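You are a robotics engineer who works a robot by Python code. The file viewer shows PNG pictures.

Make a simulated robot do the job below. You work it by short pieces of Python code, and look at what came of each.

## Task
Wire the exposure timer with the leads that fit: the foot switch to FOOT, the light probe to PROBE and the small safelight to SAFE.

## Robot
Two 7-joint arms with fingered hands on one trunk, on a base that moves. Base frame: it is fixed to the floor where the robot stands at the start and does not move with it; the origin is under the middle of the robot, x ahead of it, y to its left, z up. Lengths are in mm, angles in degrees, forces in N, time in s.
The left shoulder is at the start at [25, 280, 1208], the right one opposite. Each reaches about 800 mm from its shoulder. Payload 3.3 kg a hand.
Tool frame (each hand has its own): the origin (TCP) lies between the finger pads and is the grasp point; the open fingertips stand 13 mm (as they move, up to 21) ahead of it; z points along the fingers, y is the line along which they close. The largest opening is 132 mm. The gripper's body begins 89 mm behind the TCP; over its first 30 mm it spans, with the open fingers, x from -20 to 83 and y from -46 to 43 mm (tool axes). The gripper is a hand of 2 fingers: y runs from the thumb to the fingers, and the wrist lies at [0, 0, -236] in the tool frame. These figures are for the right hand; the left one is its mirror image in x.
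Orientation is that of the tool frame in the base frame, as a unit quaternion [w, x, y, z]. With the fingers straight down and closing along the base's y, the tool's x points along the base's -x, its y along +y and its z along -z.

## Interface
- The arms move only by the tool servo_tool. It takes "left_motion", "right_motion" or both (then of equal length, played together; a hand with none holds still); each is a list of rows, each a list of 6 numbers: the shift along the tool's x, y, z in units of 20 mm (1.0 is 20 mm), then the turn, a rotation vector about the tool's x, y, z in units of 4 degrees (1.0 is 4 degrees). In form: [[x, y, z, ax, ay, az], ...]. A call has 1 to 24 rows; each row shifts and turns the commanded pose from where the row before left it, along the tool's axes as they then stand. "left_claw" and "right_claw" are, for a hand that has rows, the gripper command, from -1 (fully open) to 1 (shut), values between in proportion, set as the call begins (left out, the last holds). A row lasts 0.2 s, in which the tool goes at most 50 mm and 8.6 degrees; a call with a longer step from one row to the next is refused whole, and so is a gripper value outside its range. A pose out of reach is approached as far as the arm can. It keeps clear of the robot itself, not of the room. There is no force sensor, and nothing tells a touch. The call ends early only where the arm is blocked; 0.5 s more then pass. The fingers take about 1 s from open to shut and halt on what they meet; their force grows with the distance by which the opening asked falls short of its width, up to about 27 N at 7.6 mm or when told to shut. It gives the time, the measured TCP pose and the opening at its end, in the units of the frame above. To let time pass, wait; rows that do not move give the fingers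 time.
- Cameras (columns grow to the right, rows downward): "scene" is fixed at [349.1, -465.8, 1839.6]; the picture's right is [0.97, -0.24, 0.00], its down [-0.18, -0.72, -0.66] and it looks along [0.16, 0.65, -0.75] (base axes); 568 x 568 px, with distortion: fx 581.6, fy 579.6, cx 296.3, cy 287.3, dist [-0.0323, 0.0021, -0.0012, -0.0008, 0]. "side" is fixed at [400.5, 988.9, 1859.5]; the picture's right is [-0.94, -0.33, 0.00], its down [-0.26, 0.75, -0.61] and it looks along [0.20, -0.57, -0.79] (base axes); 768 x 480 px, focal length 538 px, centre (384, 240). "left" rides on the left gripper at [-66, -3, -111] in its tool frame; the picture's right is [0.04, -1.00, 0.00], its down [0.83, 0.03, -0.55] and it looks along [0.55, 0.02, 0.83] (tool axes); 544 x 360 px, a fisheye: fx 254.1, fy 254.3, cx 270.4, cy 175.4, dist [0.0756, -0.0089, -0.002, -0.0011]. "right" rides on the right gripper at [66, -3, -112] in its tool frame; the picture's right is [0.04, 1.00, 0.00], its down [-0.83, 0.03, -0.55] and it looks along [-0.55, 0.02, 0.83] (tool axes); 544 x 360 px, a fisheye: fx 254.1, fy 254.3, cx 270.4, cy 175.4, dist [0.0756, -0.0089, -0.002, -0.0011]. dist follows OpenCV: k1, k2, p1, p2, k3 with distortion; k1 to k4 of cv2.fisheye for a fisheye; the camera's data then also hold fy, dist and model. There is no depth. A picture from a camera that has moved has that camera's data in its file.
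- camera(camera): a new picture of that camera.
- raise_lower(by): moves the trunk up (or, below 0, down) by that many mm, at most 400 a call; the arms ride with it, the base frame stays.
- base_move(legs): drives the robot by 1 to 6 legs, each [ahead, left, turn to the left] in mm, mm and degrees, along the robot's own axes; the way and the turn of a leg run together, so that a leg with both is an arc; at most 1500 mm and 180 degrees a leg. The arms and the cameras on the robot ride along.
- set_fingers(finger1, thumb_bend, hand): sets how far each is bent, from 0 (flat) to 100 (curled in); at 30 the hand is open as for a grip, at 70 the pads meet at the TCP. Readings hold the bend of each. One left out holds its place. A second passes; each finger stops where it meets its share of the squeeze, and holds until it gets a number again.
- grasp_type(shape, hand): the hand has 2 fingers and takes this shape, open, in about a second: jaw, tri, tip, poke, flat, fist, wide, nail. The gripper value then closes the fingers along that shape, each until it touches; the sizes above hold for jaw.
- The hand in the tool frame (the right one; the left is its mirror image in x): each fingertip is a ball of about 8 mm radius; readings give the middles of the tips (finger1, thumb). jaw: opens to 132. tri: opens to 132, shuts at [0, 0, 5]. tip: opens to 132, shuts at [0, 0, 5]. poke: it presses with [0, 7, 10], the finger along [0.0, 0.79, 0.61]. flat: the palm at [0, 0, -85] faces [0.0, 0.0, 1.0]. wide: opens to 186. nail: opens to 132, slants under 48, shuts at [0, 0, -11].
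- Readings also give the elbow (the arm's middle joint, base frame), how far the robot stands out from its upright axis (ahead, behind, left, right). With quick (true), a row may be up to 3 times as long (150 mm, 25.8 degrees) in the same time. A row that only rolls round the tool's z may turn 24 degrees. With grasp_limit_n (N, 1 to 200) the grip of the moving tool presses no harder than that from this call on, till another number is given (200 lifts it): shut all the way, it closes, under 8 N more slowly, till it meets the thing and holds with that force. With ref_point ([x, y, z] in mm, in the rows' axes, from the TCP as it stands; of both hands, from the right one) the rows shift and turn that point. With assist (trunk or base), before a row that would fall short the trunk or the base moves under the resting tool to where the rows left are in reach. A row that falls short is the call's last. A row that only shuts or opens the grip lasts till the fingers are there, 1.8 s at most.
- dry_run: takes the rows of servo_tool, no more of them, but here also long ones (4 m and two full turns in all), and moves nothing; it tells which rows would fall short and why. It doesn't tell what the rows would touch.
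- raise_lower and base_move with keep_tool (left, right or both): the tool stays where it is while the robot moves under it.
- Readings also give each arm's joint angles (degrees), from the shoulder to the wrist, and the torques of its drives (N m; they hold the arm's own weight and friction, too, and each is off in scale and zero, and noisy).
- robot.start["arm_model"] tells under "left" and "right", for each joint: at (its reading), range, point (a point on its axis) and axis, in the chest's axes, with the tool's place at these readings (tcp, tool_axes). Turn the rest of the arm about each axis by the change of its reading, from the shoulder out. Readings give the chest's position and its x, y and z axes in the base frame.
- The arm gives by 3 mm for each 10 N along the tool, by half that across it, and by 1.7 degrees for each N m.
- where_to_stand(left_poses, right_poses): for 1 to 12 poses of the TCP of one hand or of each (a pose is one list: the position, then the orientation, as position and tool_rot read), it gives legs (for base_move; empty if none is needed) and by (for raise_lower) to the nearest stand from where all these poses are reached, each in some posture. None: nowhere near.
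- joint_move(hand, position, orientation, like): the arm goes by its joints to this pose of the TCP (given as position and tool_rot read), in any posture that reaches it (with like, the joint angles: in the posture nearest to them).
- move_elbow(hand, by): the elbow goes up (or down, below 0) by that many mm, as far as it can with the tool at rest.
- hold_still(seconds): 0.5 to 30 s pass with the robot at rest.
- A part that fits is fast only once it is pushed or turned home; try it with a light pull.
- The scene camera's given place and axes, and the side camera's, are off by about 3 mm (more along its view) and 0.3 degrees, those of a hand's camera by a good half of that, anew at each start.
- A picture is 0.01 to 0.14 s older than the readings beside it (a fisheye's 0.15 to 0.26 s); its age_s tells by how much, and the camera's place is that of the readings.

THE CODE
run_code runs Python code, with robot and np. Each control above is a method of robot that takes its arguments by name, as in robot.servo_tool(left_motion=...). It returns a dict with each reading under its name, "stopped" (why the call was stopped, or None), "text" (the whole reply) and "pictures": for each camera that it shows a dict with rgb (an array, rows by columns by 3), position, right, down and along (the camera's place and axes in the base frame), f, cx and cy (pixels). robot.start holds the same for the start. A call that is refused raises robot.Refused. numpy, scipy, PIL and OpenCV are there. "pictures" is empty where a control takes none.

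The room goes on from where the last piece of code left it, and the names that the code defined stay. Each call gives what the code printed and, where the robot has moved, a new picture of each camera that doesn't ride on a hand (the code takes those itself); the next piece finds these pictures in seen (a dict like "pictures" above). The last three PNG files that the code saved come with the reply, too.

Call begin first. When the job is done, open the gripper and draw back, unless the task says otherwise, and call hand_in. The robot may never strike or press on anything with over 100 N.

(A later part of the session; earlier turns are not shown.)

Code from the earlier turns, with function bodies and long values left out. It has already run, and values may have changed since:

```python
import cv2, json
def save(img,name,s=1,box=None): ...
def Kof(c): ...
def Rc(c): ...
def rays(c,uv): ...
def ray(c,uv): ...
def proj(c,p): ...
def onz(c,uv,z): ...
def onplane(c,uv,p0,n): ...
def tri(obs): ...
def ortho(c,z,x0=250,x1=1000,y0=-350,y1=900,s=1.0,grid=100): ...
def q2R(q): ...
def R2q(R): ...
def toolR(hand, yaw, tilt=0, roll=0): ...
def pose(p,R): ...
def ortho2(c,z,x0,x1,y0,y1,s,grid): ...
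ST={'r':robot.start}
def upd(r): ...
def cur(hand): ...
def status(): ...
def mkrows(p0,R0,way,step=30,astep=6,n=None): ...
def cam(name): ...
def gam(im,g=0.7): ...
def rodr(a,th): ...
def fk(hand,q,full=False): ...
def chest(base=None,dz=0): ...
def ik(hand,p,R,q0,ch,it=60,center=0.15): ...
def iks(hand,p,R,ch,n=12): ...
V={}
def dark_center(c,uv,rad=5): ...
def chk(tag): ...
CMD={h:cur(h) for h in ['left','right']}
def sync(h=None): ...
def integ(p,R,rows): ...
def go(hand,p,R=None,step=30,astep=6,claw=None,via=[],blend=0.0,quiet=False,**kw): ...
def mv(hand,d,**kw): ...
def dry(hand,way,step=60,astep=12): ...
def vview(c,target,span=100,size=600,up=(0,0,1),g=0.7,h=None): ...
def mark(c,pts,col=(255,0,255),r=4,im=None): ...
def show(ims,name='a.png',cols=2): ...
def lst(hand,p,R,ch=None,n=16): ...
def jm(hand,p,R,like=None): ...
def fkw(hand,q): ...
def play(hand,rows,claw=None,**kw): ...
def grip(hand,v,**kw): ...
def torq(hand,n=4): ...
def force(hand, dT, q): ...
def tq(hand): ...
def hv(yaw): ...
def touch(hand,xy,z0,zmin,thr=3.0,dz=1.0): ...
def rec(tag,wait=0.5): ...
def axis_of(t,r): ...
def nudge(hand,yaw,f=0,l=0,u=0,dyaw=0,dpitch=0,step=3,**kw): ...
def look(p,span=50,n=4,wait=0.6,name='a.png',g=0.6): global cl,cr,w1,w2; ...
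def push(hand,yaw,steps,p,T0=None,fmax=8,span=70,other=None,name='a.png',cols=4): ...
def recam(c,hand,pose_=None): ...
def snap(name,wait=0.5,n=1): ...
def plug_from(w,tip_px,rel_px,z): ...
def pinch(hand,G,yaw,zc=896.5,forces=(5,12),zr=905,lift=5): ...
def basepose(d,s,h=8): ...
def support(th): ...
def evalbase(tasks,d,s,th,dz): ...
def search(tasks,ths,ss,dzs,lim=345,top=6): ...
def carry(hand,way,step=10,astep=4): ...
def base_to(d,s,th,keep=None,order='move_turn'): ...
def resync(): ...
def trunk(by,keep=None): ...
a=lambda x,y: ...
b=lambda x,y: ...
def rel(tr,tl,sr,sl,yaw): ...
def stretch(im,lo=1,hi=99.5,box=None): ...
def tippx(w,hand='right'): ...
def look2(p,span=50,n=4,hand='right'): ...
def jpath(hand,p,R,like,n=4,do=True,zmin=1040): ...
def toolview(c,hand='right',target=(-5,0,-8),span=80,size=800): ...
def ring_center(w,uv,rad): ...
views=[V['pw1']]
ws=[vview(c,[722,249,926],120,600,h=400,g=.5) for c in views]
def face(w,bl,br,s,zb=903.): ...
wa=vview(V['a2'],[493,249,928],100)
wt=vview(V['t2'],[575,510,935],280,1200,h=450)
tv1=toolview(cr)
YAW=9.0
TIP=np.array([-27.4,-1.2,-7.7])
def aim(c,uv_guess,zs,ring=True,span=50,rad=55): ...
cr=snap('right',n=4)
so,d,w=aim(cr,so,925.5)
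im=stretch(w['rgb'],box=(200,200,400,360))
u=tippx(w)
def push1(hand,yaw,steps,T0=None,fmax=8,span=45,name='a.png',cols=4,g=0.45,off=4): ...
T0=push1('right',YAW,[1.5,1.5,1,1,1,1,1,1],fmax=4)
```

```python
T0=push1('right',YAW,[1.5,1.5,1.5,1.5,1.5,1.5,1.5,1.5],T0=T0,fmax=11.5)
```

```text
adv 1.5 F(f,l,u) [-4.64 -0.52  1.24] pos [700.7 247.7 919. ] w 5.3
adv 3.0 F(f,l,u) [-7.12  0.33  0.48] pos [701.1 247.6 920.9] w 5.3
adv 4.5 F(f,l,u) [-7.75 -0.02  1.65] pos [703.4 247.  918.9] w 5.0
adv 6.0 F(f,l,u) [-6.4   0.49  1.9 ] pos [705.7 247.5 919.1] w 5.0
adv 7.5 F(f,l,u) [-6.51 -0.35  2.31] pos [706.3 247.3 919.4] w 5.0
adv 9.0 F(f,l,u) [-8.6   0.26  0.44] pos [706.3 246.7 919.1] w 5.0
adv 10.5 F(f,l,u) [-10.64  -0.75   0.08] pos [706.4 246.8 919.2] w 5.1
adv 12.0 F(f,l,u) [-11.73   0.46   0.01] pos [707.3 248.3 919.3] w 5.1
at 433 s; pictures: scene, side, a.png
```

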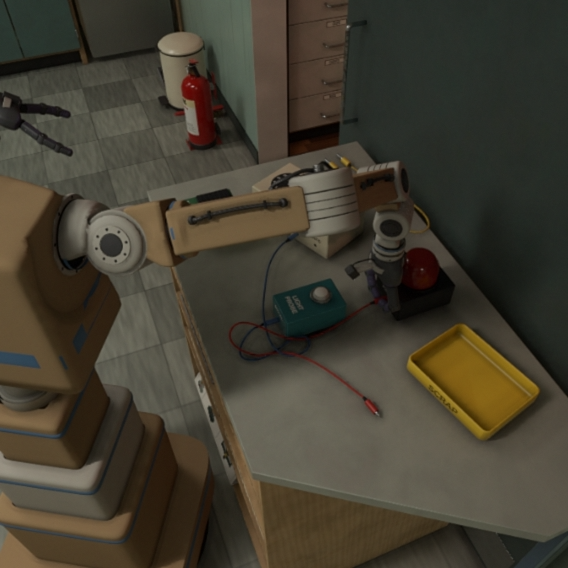

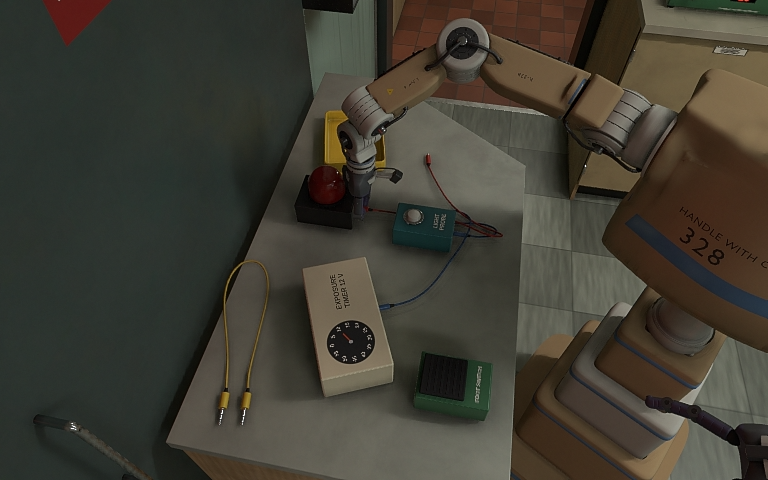

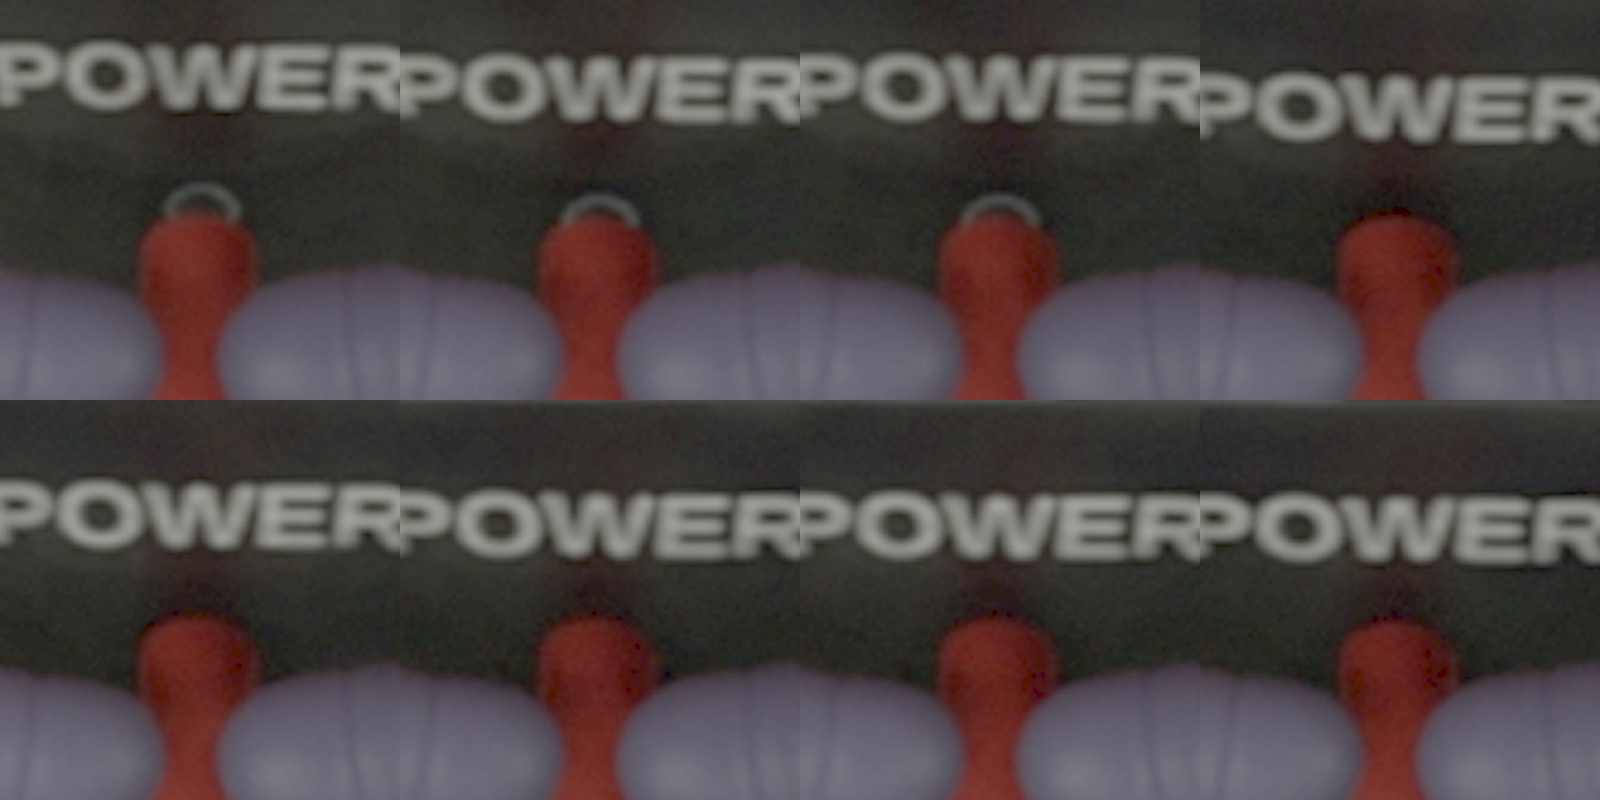

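```python
T0=push1('right',YAW,[-4,-2.5,-1.5,-0.7,4,3.5,-4.8],T0=T0,fmax=14,name='b.png')
grip('right',0.55,grasp_limit_n=200)
nudge('right',YAW,f=-5,u=4,step=3)
mv('right',[-5,0,70],step=12)
go('right',[706,200,985],toolR('right',70,0),astep=7)
cr=snap('right',n=3); show([vview(cr,[705,247,926],90,g=.5)],cols=1); status()
```

```text
adv -4.0 F(f,l,u) [-4.03 -0.77  2.3 ] pos [707.2 248.3 919.1] w 5.1
adv -6.5 F(f,l,u) [ 1.94 -0.67  1.86] pos [707.1 247.3 920.4] w 5.1
adv -8.0 F(f,l,u) [ 5.66 -0.07  0.22] pos [706.2 247.2 920.2] w 5.0
adv -8.7 F(f,l,u) [ 5.94 -0.47  0.62] pos [705.9 247.2 920. ] w 5.0
adv -4.7 F(f,l,u) [-3.3   2.01  1.46] pos [706.6 248.3 918.4] w 5.0
adv -1.2 F(f,l,u) [-8.21  0.79  2.1 ] pos [707.5 248.  919.4] w 5.0
adv -6.0 F(f,l,u) [ 2.88 -0.02  0.23] pos [707.1 248.2 919.9] w 4.9
right claw 0.55 w 27.3 [66.0, 49.0] [[0.0, 22.3, -9.9], [0.0, -23.9, -11.2]]
right at [702.5 246.8 922.9] err [ 0.93 -1.51  1.1 ] rot err [-0.11 -0.01 -0.42] w 27.3
right at [696.8 245.8 993. ] err [ 0.23 -2.51  1.2 ] rot err [-0.11 -0.01 -0.42] w 27.2
right at [705.9 196.7 985.6] err [-0.1 -3.3  0.6] rot err [ 0.   0.  -0.2] w 27.2
left [ 133.8  687.9 1141.3] z [ 0.82  0.03 -0.58] x [0.58 0.02 0.82] w 130.7 q [75.0, 29.7, -48.6, 111.2, -71.2, -10.1, 5.2] elb [-282.7, 680.0, 1205.5]
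right [705.5 196.8 986. ] z [ 0.  0. -1.] x [-0.35 -0.94 -0.  ] w 27.2 q [-1.6, 115.1, -35.1, 80.6, -56.1, 30.5, -9.1] elb [520.1, 109.8, 1367.2]
base [-9.8, 263.4, 68.2] chest [-5.3, 272.2, 1258.4] trunk [-538.0, 223.0] t 453.3 stopped None
at 453 s; pictures: scene, side, b.png, a.png
```

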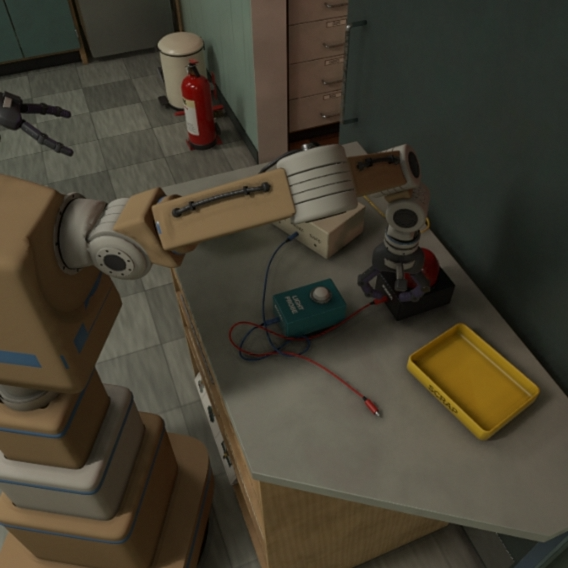

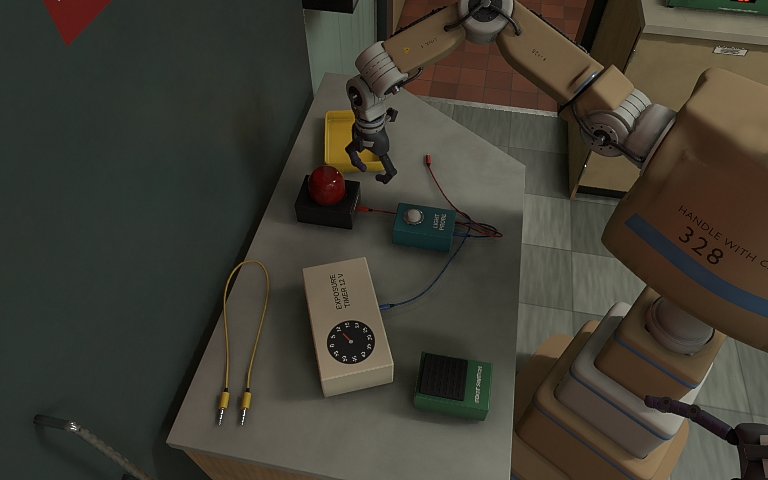

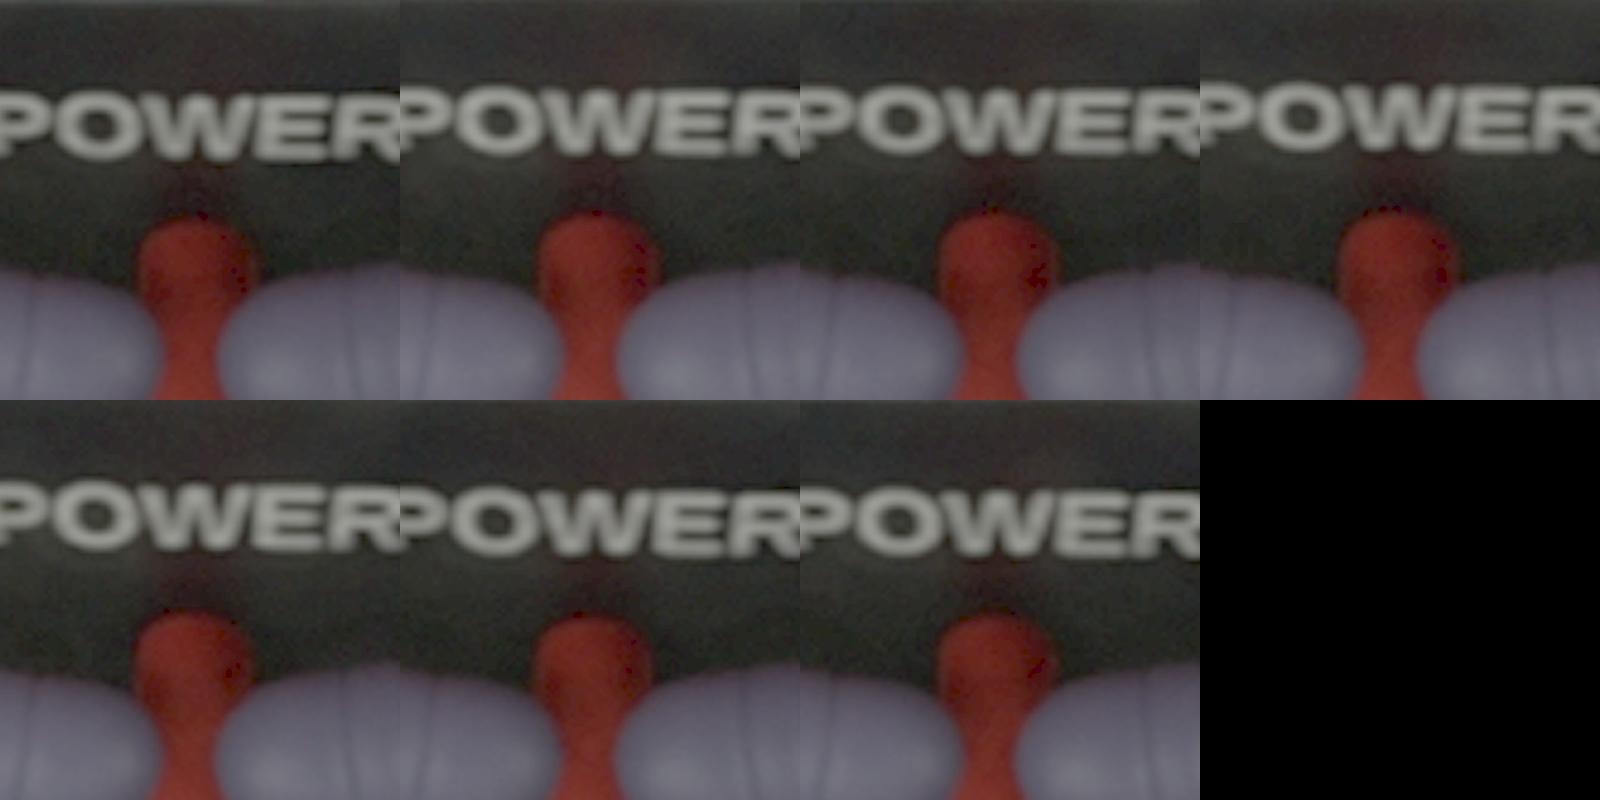

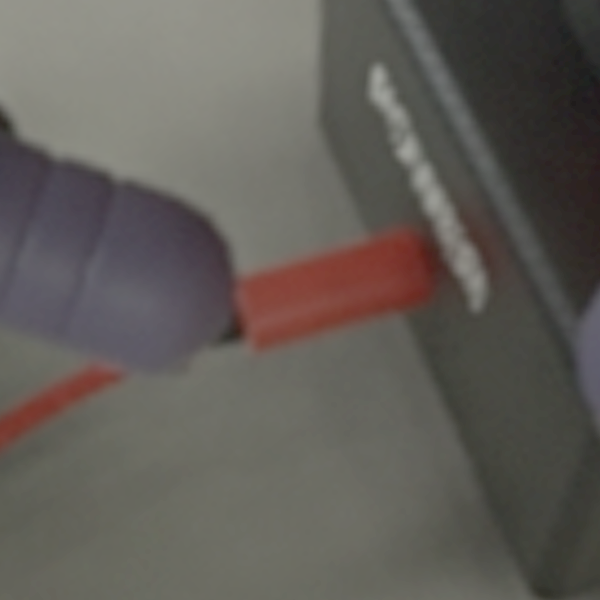

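```python
g=onz(seen['scene'],(371,407),905.5);print(g)
go('right',[640,110,1030],toolR('right',20,0),astep=8)
grip('right',0.66)
way=[([g[0]+3,g[1],940],toolR('right',-55,0))]
if dry('right',way): go('right',*way[0],astep=8,blend=.7)
cr=snap('right',n=3); w1=vview(cr,g,110,800); show([w1],cols=1)
sc=cam('scene');sd=cam('side')
save(np.hstack([ortho2(sc,910,350,780,-50,500,1.5,100),ortho2(sd,910,350,780,-50,500,1.5,100)]),'b.png')
```

```text
[610.93  24.26 905.5 ]
right at [ 640.7  107.4 1031.4] err [ 0.7 -2.6  1.4] rot err [ 0.06 -0.34 -0.19] w 27.2
right claw 0.66 w 21.2 [71.0, 53.0] [[-0.1, 17.0, -12.1], [0.1, -19.7, -12.6]]
7 rows: every row is in reach
right at [613.6  22.2 942. ] err [-0.33 -2.06  2.  ] rot err [-0.1   0.05 -0.03] w 21.9
at 460 s; pictures: scene, side, a.png, b.png
```

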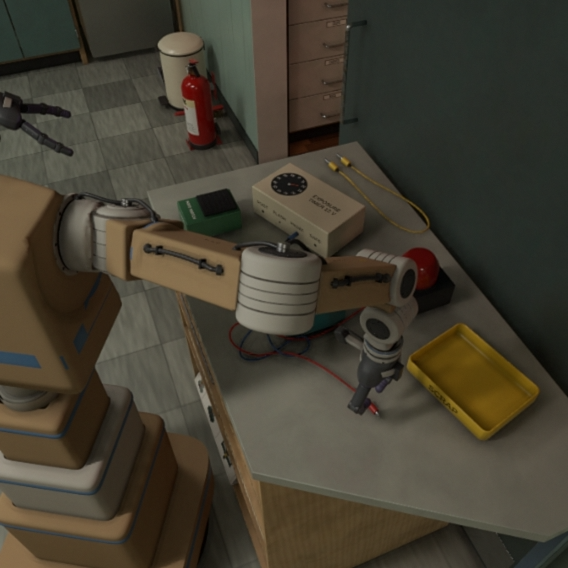

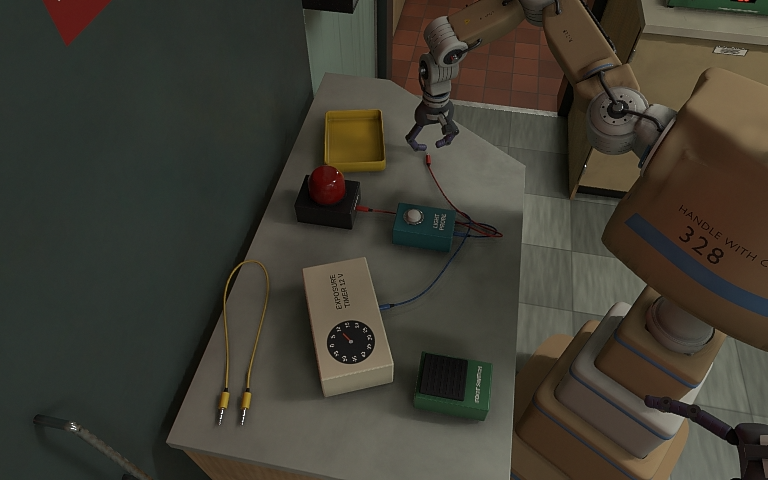

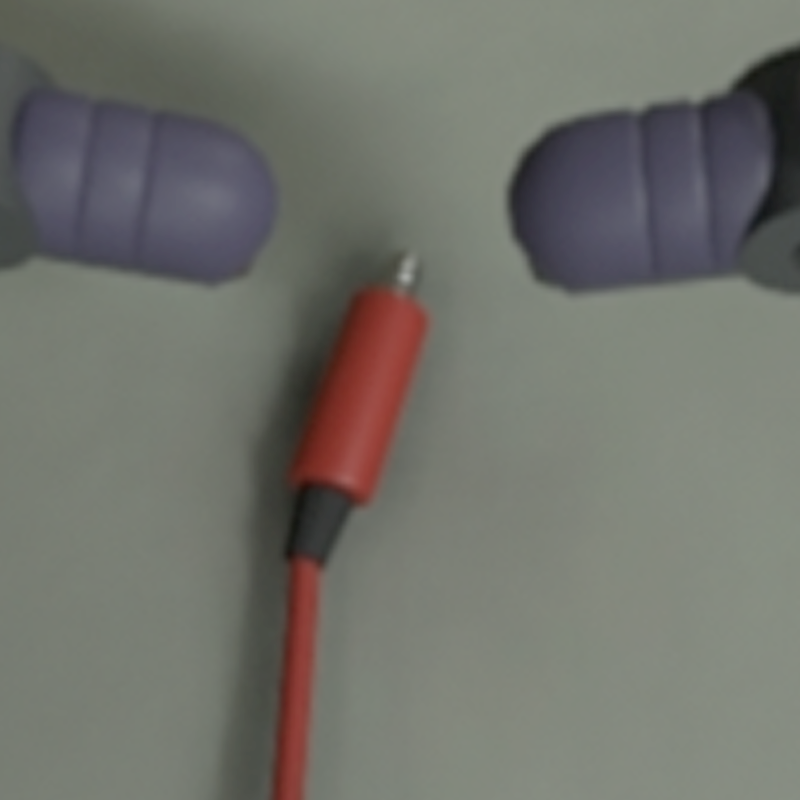

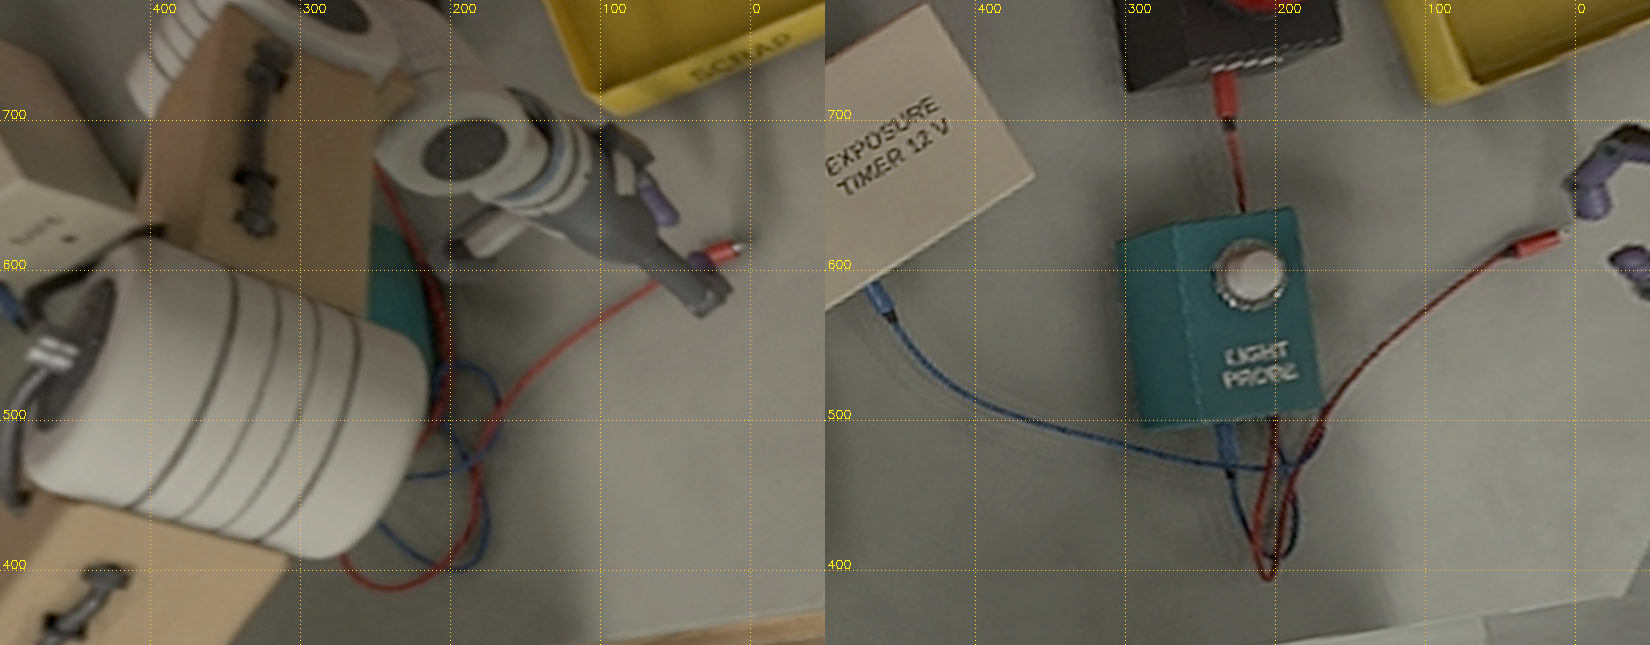

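```python
t_,yaw=plug_from(w1,(409,252),(305,560),905.5)
G=t_-hv(yaw)*27
go('right',G+[0,0,912],toolR('right',yaw,0),step=10)
cr=snap('right',n=3); w1=vview(cr,G+[0,0,906],80,800); save(mark(w1,[G+[0,0,905.5]],col=(0,255,0)),'a.png')
print(lst('right',[605,426,918],toolR('right',32.3,0)))
```

```text
tip [623.61   4.64 905.5 ] relief [607.41  49.8  905.5 ] len 47.98047936964133 yaw -70.26895898689725
right at [617.   31.4 911.2] err [ 2.51  1.35 -0.8 ] rot err [0.   0.   0.06] w 21.9
    [104, 6, 120, 84, 60, 16, 125] 24 elbow [ 418.  424. 1309.]
    [-55, 132, 14, 88, -41, 23, 72] 11 elbow [ 526.  273. 1346.]
    [99, 62, -112, 80, -76, 6, 53] 8 elbow [ 549.  237. 1268.]
[(array([103.95,   5.89, 119.63,  84.32,  60.06,  16.11, 124.76]), np.float64(23.93754099424836), array([[ 200.65,  207.22, 1257.2 ],
       [ 261.98,  182.57, 1256.98],
       [ 301.9 ,  257.67, 1277.02],
       [ 418.03,  424.48, 1309.33],
       [ 597.35,  407.95, 1222.29],
       [ 604.92,  425.99, 1154.28],
       [ 605.01,  425.98, 1099.26]])), (array([-55.43, 132.47,  13.59,  88.11, -40.61,  23.43,  71.65]), np.float64(10.572492163603691), array([[ 200.65,  207.22, 1257.2 ],
       [ 261.98,  182.56, 1256.98],
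       [ 340.15,  203.94, 1289.65],
       [ 525.51,  273.47, 1345.88],
       [ 577.73,  419.22, 1219.24],
       [ 604.96,  426.05, 1154.28],
       [ 605.01,  425.98, 1099.26]])), (array([  98.65,   62.45, -111.59,   79.68,  -76.44,    6.02,   53.08]), np.float64(7.5627162792048495), array([[ 200.65,  207.22, 1257.2 ],
       [ 261.98,  182.57, 1256.98],
       [ 348.81,  190.81, 1262.42],
       [ 549.19,  237.41, 1267.88],
       [ 597.66,  426.59, 1224.66],
       [ 604.99,  426.06, 1154.28],
       [ 605.01,  425.98, 1099.26]]))]
at 462 s; pictures: scene, side, a.png
```

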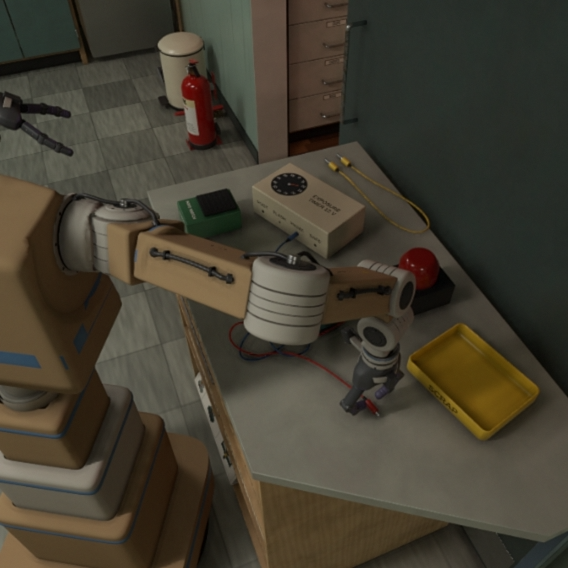

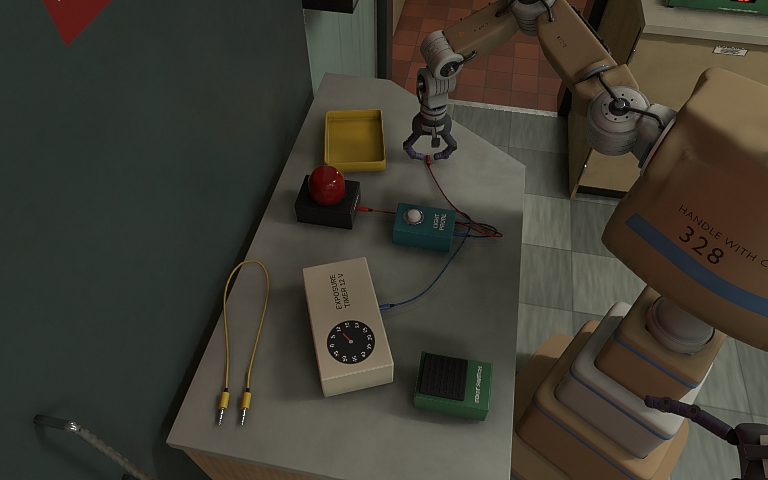

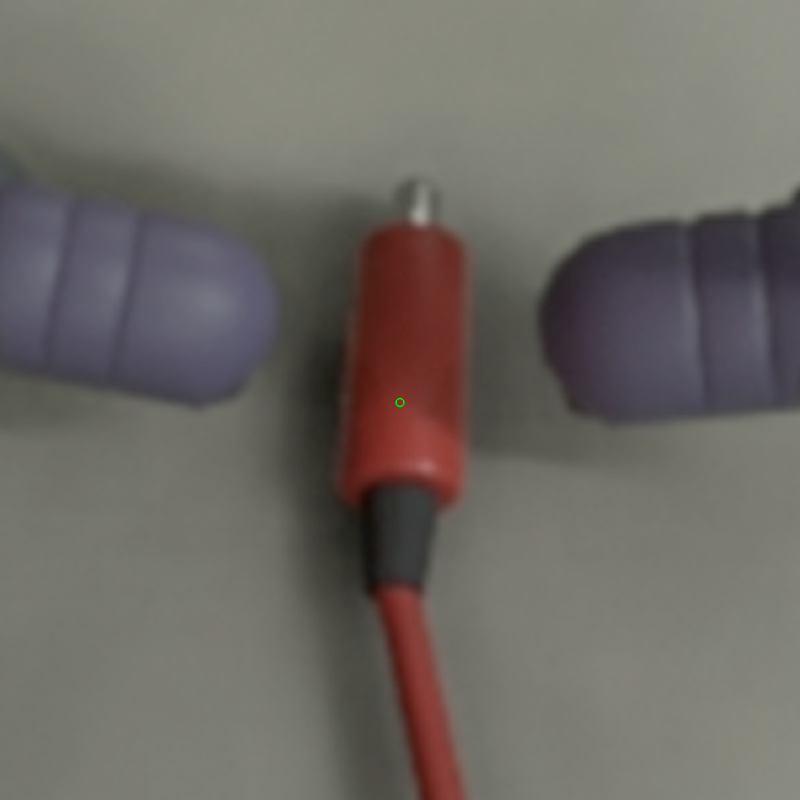

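```python
t_,yaw=plug_from(w1,(417,180),(397,590),905.5)
G=t_-hv(yaw)*27
T0=pinch('right',G,yaw,zr=905.5)
grip('right',1,grasp_limit_n=18); upd(robot.hold_still(seconds=1.5)); print(ST['r']['right_width'])
mv('right',[0,0,20],step=6)
cr=snap('right',n=4); tv0=toolview(cr); show([tv0],'b.png',cols=1)
q=ST['r']['right_joint angles'];print(q)
tasks=[('right',[605,426,918],toolR('right',32.3,0),[0,115,-30,90,-60,20,50]),('right',[560,100,1000],toolR('right',-40,0),[30,120,-70,100,-50,20,100]),('right',[510,260,1050],toolR('right',30,0),[0,125,-20,120,-60,20,50])]
res=search(tasks,[50,60],[330,400,470],[0,40],lim=340,top=5)
```

```text
tip [623.37   3.35 905.5 ] relief [607.09  48.68 905.5 ] len 48.15936068584988 yaw -70.24393588236448
right at [614.8  28.  908.2] err [ 0.56 -0.77 -0.3 ] rot err [0.   0.   0.19] w 21.9
  z 899.0 meas 898.9 F [-0.59  0.2   2.81]
  z 898.0 meas 897.6 F [-0.29 -0.    2.41]
  z 897.0 meas 897.2 F [-0.02 -0.03  1.79]
  z 896.0 meas 896.7 F [ 0.7  -0.74  4.7 ]
down z 897.2 w 22.5 [[0.4, 19.1, -11.4], [0.0, -18.8, -11.2]] F [-0.27  0.14  4.19]
right claw 1 w 11.3 [73.0, 57.0] [[0.6, 12.4, -10.8], [-0.4, -13.5, -12.3]]
f5 z 896.8 w 8.6 [[0.9, 11.3, -11.1], [1.3, -12.8, -12.1]] F [-0.31 -0.28  3.8 ]
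right claw 1 w 8.0 [74.0, 57.0] [[-0.4, 9.8, -12.1], [-0.2, -11.5, -12.0]]
f12 z 897.5 w 7.5 [[-0.4, 9.8, -12.1], [-0.2, -11.5, -12.0]] F [-0.37 -0.31  2.11]
lift z 905.3 w 7.0 [[-0.4, 9.8, -12.1], [-0.2, -11.5, -12.0]] F [-0.18  0.14  0.29]
right claw 1 w 6.1 [74.0, 58.0] [[-0.4, 9.8, -12.1], [-0.2, -11.5, -12.0]]
6.1
right at [613.7  28.2 927. ] err [-0.54 -0.57  1.  ] rot err [ 0.03 -0.16  0.19] w 6.1
[62.1, 126.9, -96.4, 97.4, -58.2, 12.8, 111.4]
(14.0, 24, 470, 50, 40, [([-52, 119, 5, 90, -39, 17, 49], 0.0, 14), ([34, 126, -91, 90, -38, 29, 76], 0.0, 21), ([34, 131, -60, 123, -56, 18, 35], 0.0, 16)])
(13.0, 24, 400, 50, 0, [([-53, 128, 12, 90, -43, 22, 58], 0.0, 13), ([33, 131, -75, 104, -49, 25, 85], 0.0, 16), ([25, 131, -37, 128, -61, 24, 51], 0.0, 16)])
(11.0, 24, 470, 50, 0, [([-41, 118, 3, 93, -47, 18, 47], 0.0, 25), ([32, 131, -85, 91, -43, 33, 74], 0.0, 16), ([35, 136, -54, 123, -61, 25, 34], 0.0, 11)])
(8.0, 33, 400, 60, 40, [([-35, 107, -1, 98, -50, 8, 52], 0.0, 31), ([38, 137, -104, 104, -30, 23, 83], 0.0, 10), ([44, 139, -68, 135, -58, 15, 45], 0.0, 8)])
(5.0, 24, 330, 50, 0, [([-61, 138, 20, 83, -42, 26, 65], 0.0, 5), ([32, 129, -63, 114, -54, 20, 98], 0.0, 18), ([9, 127, -16, 130, -61, 24, 66], 0.0, 14)])
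at 480 s; pictures: scene, side, a.png, b.png
```

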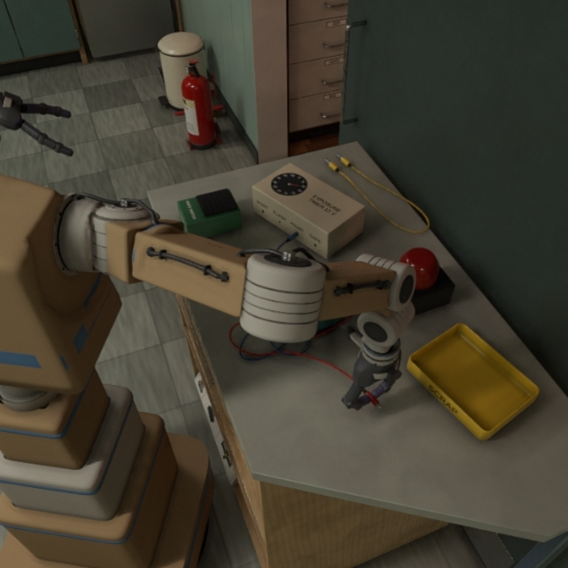

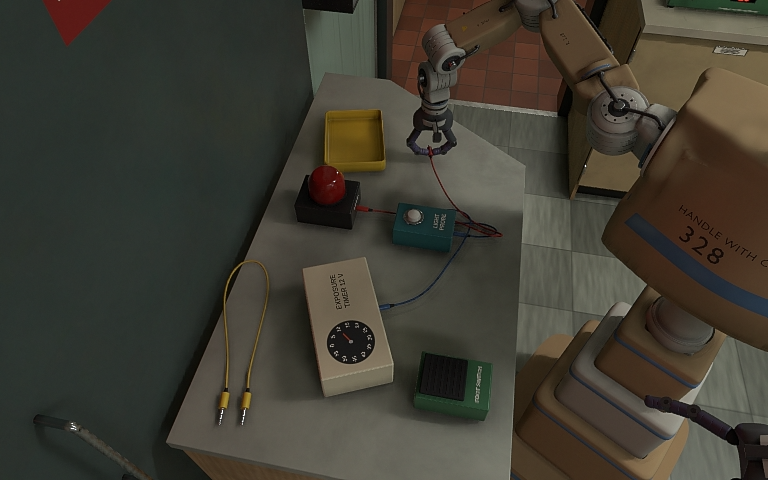

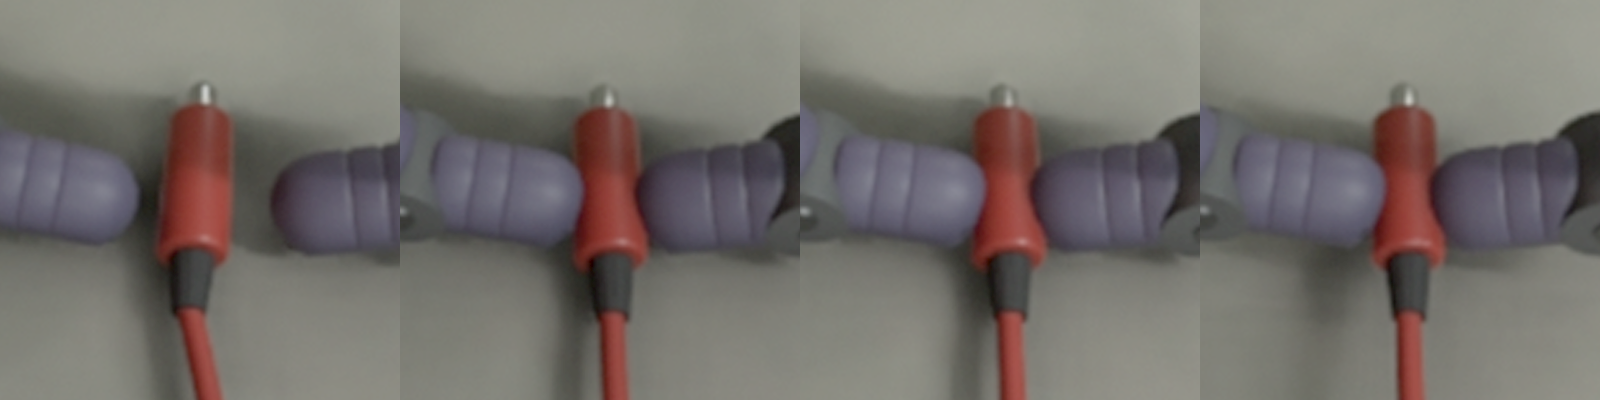

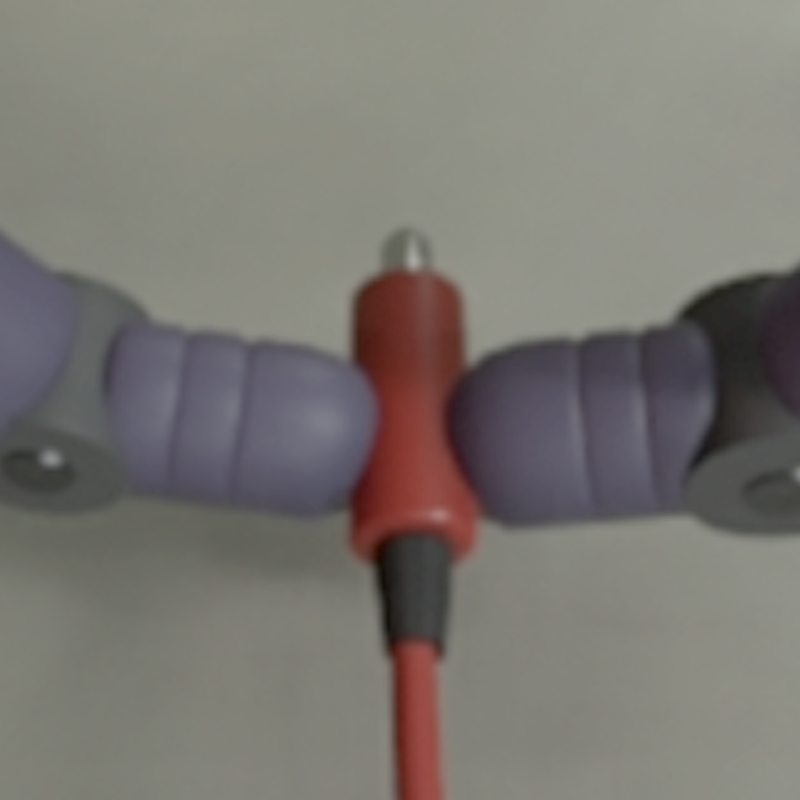

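```python
way=[([595,60,965],toolR('right',-60,0)),([570,120,1010],toolR('right',-30,0))]
if dry('right',way): carry('right',way,step=8)
base_to(22,460,50,keep='right')
trunk(25,keep='right')
status()
```

```text
4 rows: every row is in reach
right at [593.5  58.6 964.4] err [-1.5 -1.4 -0.6] rot err [ 0.04 -0.16 -0.26] w 6.1
right at [ 569.5  118.8 1010.9] err [-0.5 -1.2  0.9] rot err [0.14 0.08 0.09] w 5.0
legs [[169.2, 102.6, 0.0], [0.0, 0.0, -10.2]] -> d,s,th 22.468513848570055 462.3727672402827 50.0 stopped None []
trunk [-39.9, 465.5, 1277.9] None
left [ 170.8  850.3 1165.7] z [ 0.81 -0.11 -0.58] x [ 0.57 -0.08  0.82] w 130.7 q [75.3, 29.5, -48.4, 110.5, -71.7, -9.7, 5.1] elb [-237.0, 914.0, 1227.2]
right [ 569.4  120.1 1008.4] z [ 0.  0. -1.] x [-0.87  0.5   0.  ] w 5.0 q [46.2, 125.4, -80.1, 88.4, -61.7, 24.7, 59.6] elb [369.2, 112.3, 1385.3]
base [-42.1, 461.0, 58.0] chest [-39.9, 465.4, 1277.9] trunk [-562.0, 199.0] t 493.2 stopped None
at 493 s; pictures: scene, side
```

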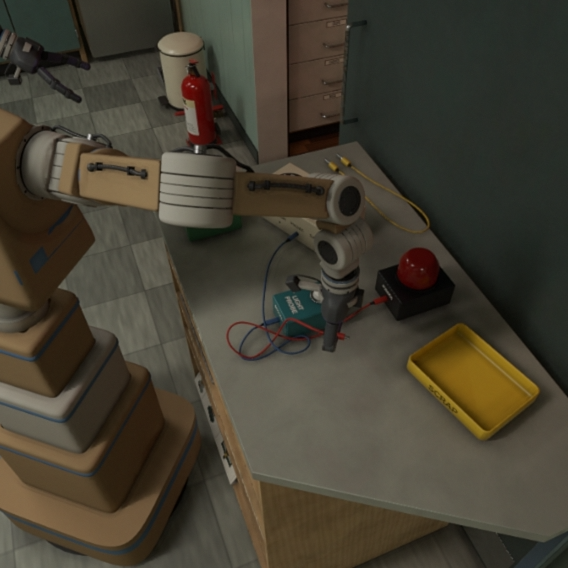

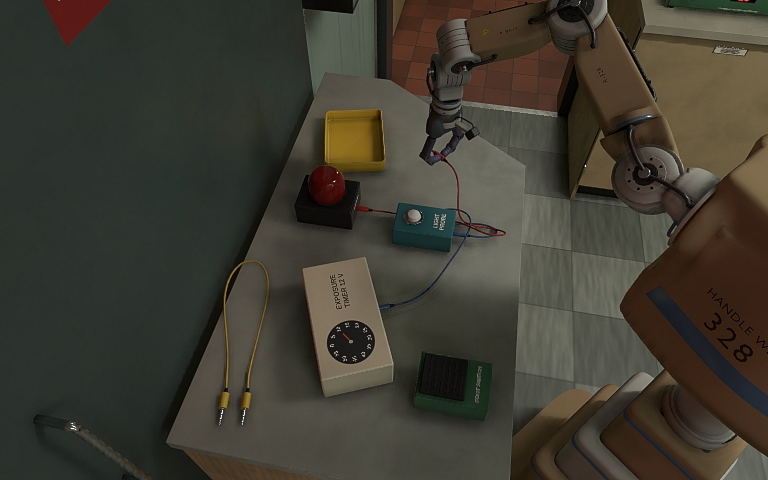

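```python
cr=snap('right',n=2); tv1=toolview(cr)
way=[([545,210,1025],toolR('right',10,0)),([520,300,1010],toolR('right',40,0)),([535,365,970],toolR('right',42,0))]
if dry('right',way+[([580,410,919],toolR('right',29,0)),([606,427,918],toolR('right',29,0))]): carry('right',way,step=8)
cr=snap('right',n=3); tv2=toolview(cr); show([tv1,tv2]); status()
```

```text
12 rows: every row is in reach
right at [ 544.5  209.3 1027.2] err [-0.5 -0.7  2.2] rot err [-0.13  0.22  0.33] w 5.5
right at [ 520.1  300.2 1011. ] err [0.1 0.2 1. ] rot err [0.07 0.15 0.13] w 5.5
right at [532.8 363.7 970.5] err [-2.2 -1.3  0.5] rot err [-0.04  0.11 -0.06] w 5.5
left [ 171.4  849.8 1165.4] z [ 0.81 -0.11 -0.58] x [ 0.57 -0.08  0.82] w 130.7 q [75.3, 29.4, -48.4, 110.9, -71.7, -9.9, 5.5] elb [-239.5, 913.8, 1229.4]
right [534.7 364.6 969.8] z [-0. -0. -1.] x [-0.74 -0.67  0.  ] w 5.5 q [16.3, 104.2, -31.3, 115.1, -70.8, 6.1, 36.4] elb [455.4, 188.3, 1340.9]
base [-42.1, 461.0, 58.0] chest [-40.0, 467.2, 1278.3] trunk [-562.0, 199.0] t 502.3 stopped None
at 502 s; pictures: scene, side, a.png
```

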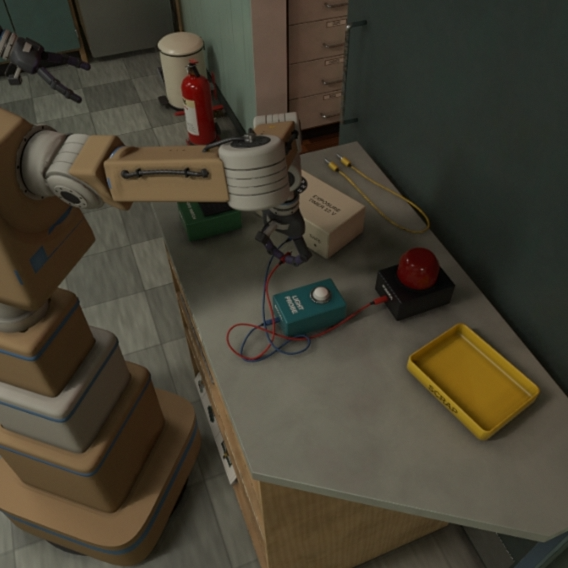

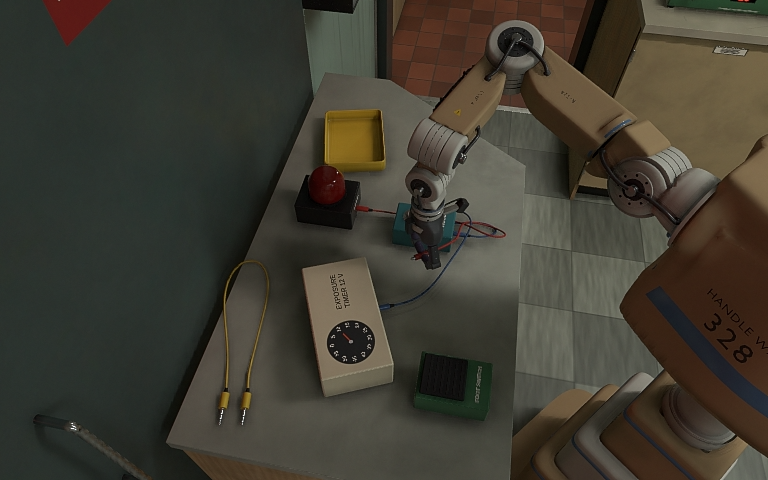

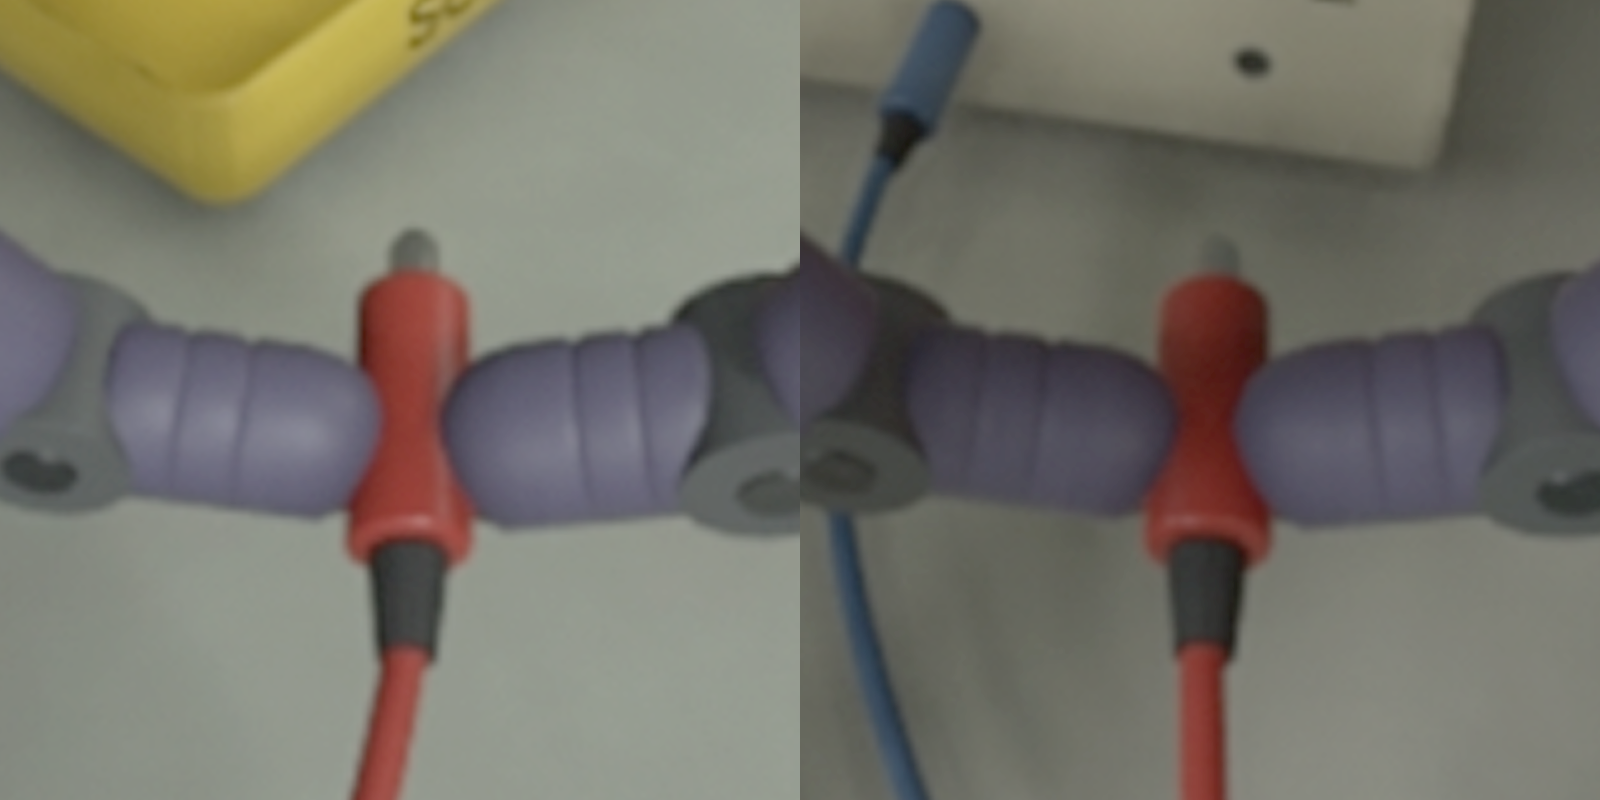

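```python
YAW=32.3
carry('right',[([575,406,945],toolR('right',33,0)),([584,413,919],toolR('right',31.8,0))],step=6)
cr=snap('right',n=4); tv1=toolview(cr)
save(np.hstack([stretch(tv1['rgb'],box=(300,100,500,270)),tv1['rgb']]),'a.png'); status()
```

```text
right at [575.3 406.7 943.8] err [ 0.3  0.7 -1.2] rot err [ 0.18 -0.19  0.13] w 5.5
right at [582.2 412.9 919.7] err [-1.8 -0.1  0.7] rot err [-0.08 -0.14 -0.  ] w 5.5
left [ 171.4  849.8 1165.4] z [ 0.81 -0.11 -0.58] x [ 0.57 -0.08  0.82] w 130.7 q [75.5, 29.4, -48.3, 111.0, -71.8, -9.8, 5.7] elb [-239.5, 913.8, 1229.4]
right [581.7 413.2 919.4] z [ 0. -0. -1.] x [-0.85 -0.53 -0.  ] w 5.5 q [-42.7, 109.7, 10.9, 97.0, -54.6, 9.9, 46.0] elb [484.2, 264.9, 1334.6]
base [-42.1, 461.0, 58.0] chest [-39.4, 466.2, 1276.9] trunk [-562.0, 199.0] t 507.3 stopped None
at 507 s; pictures: scene, side, a.png
```

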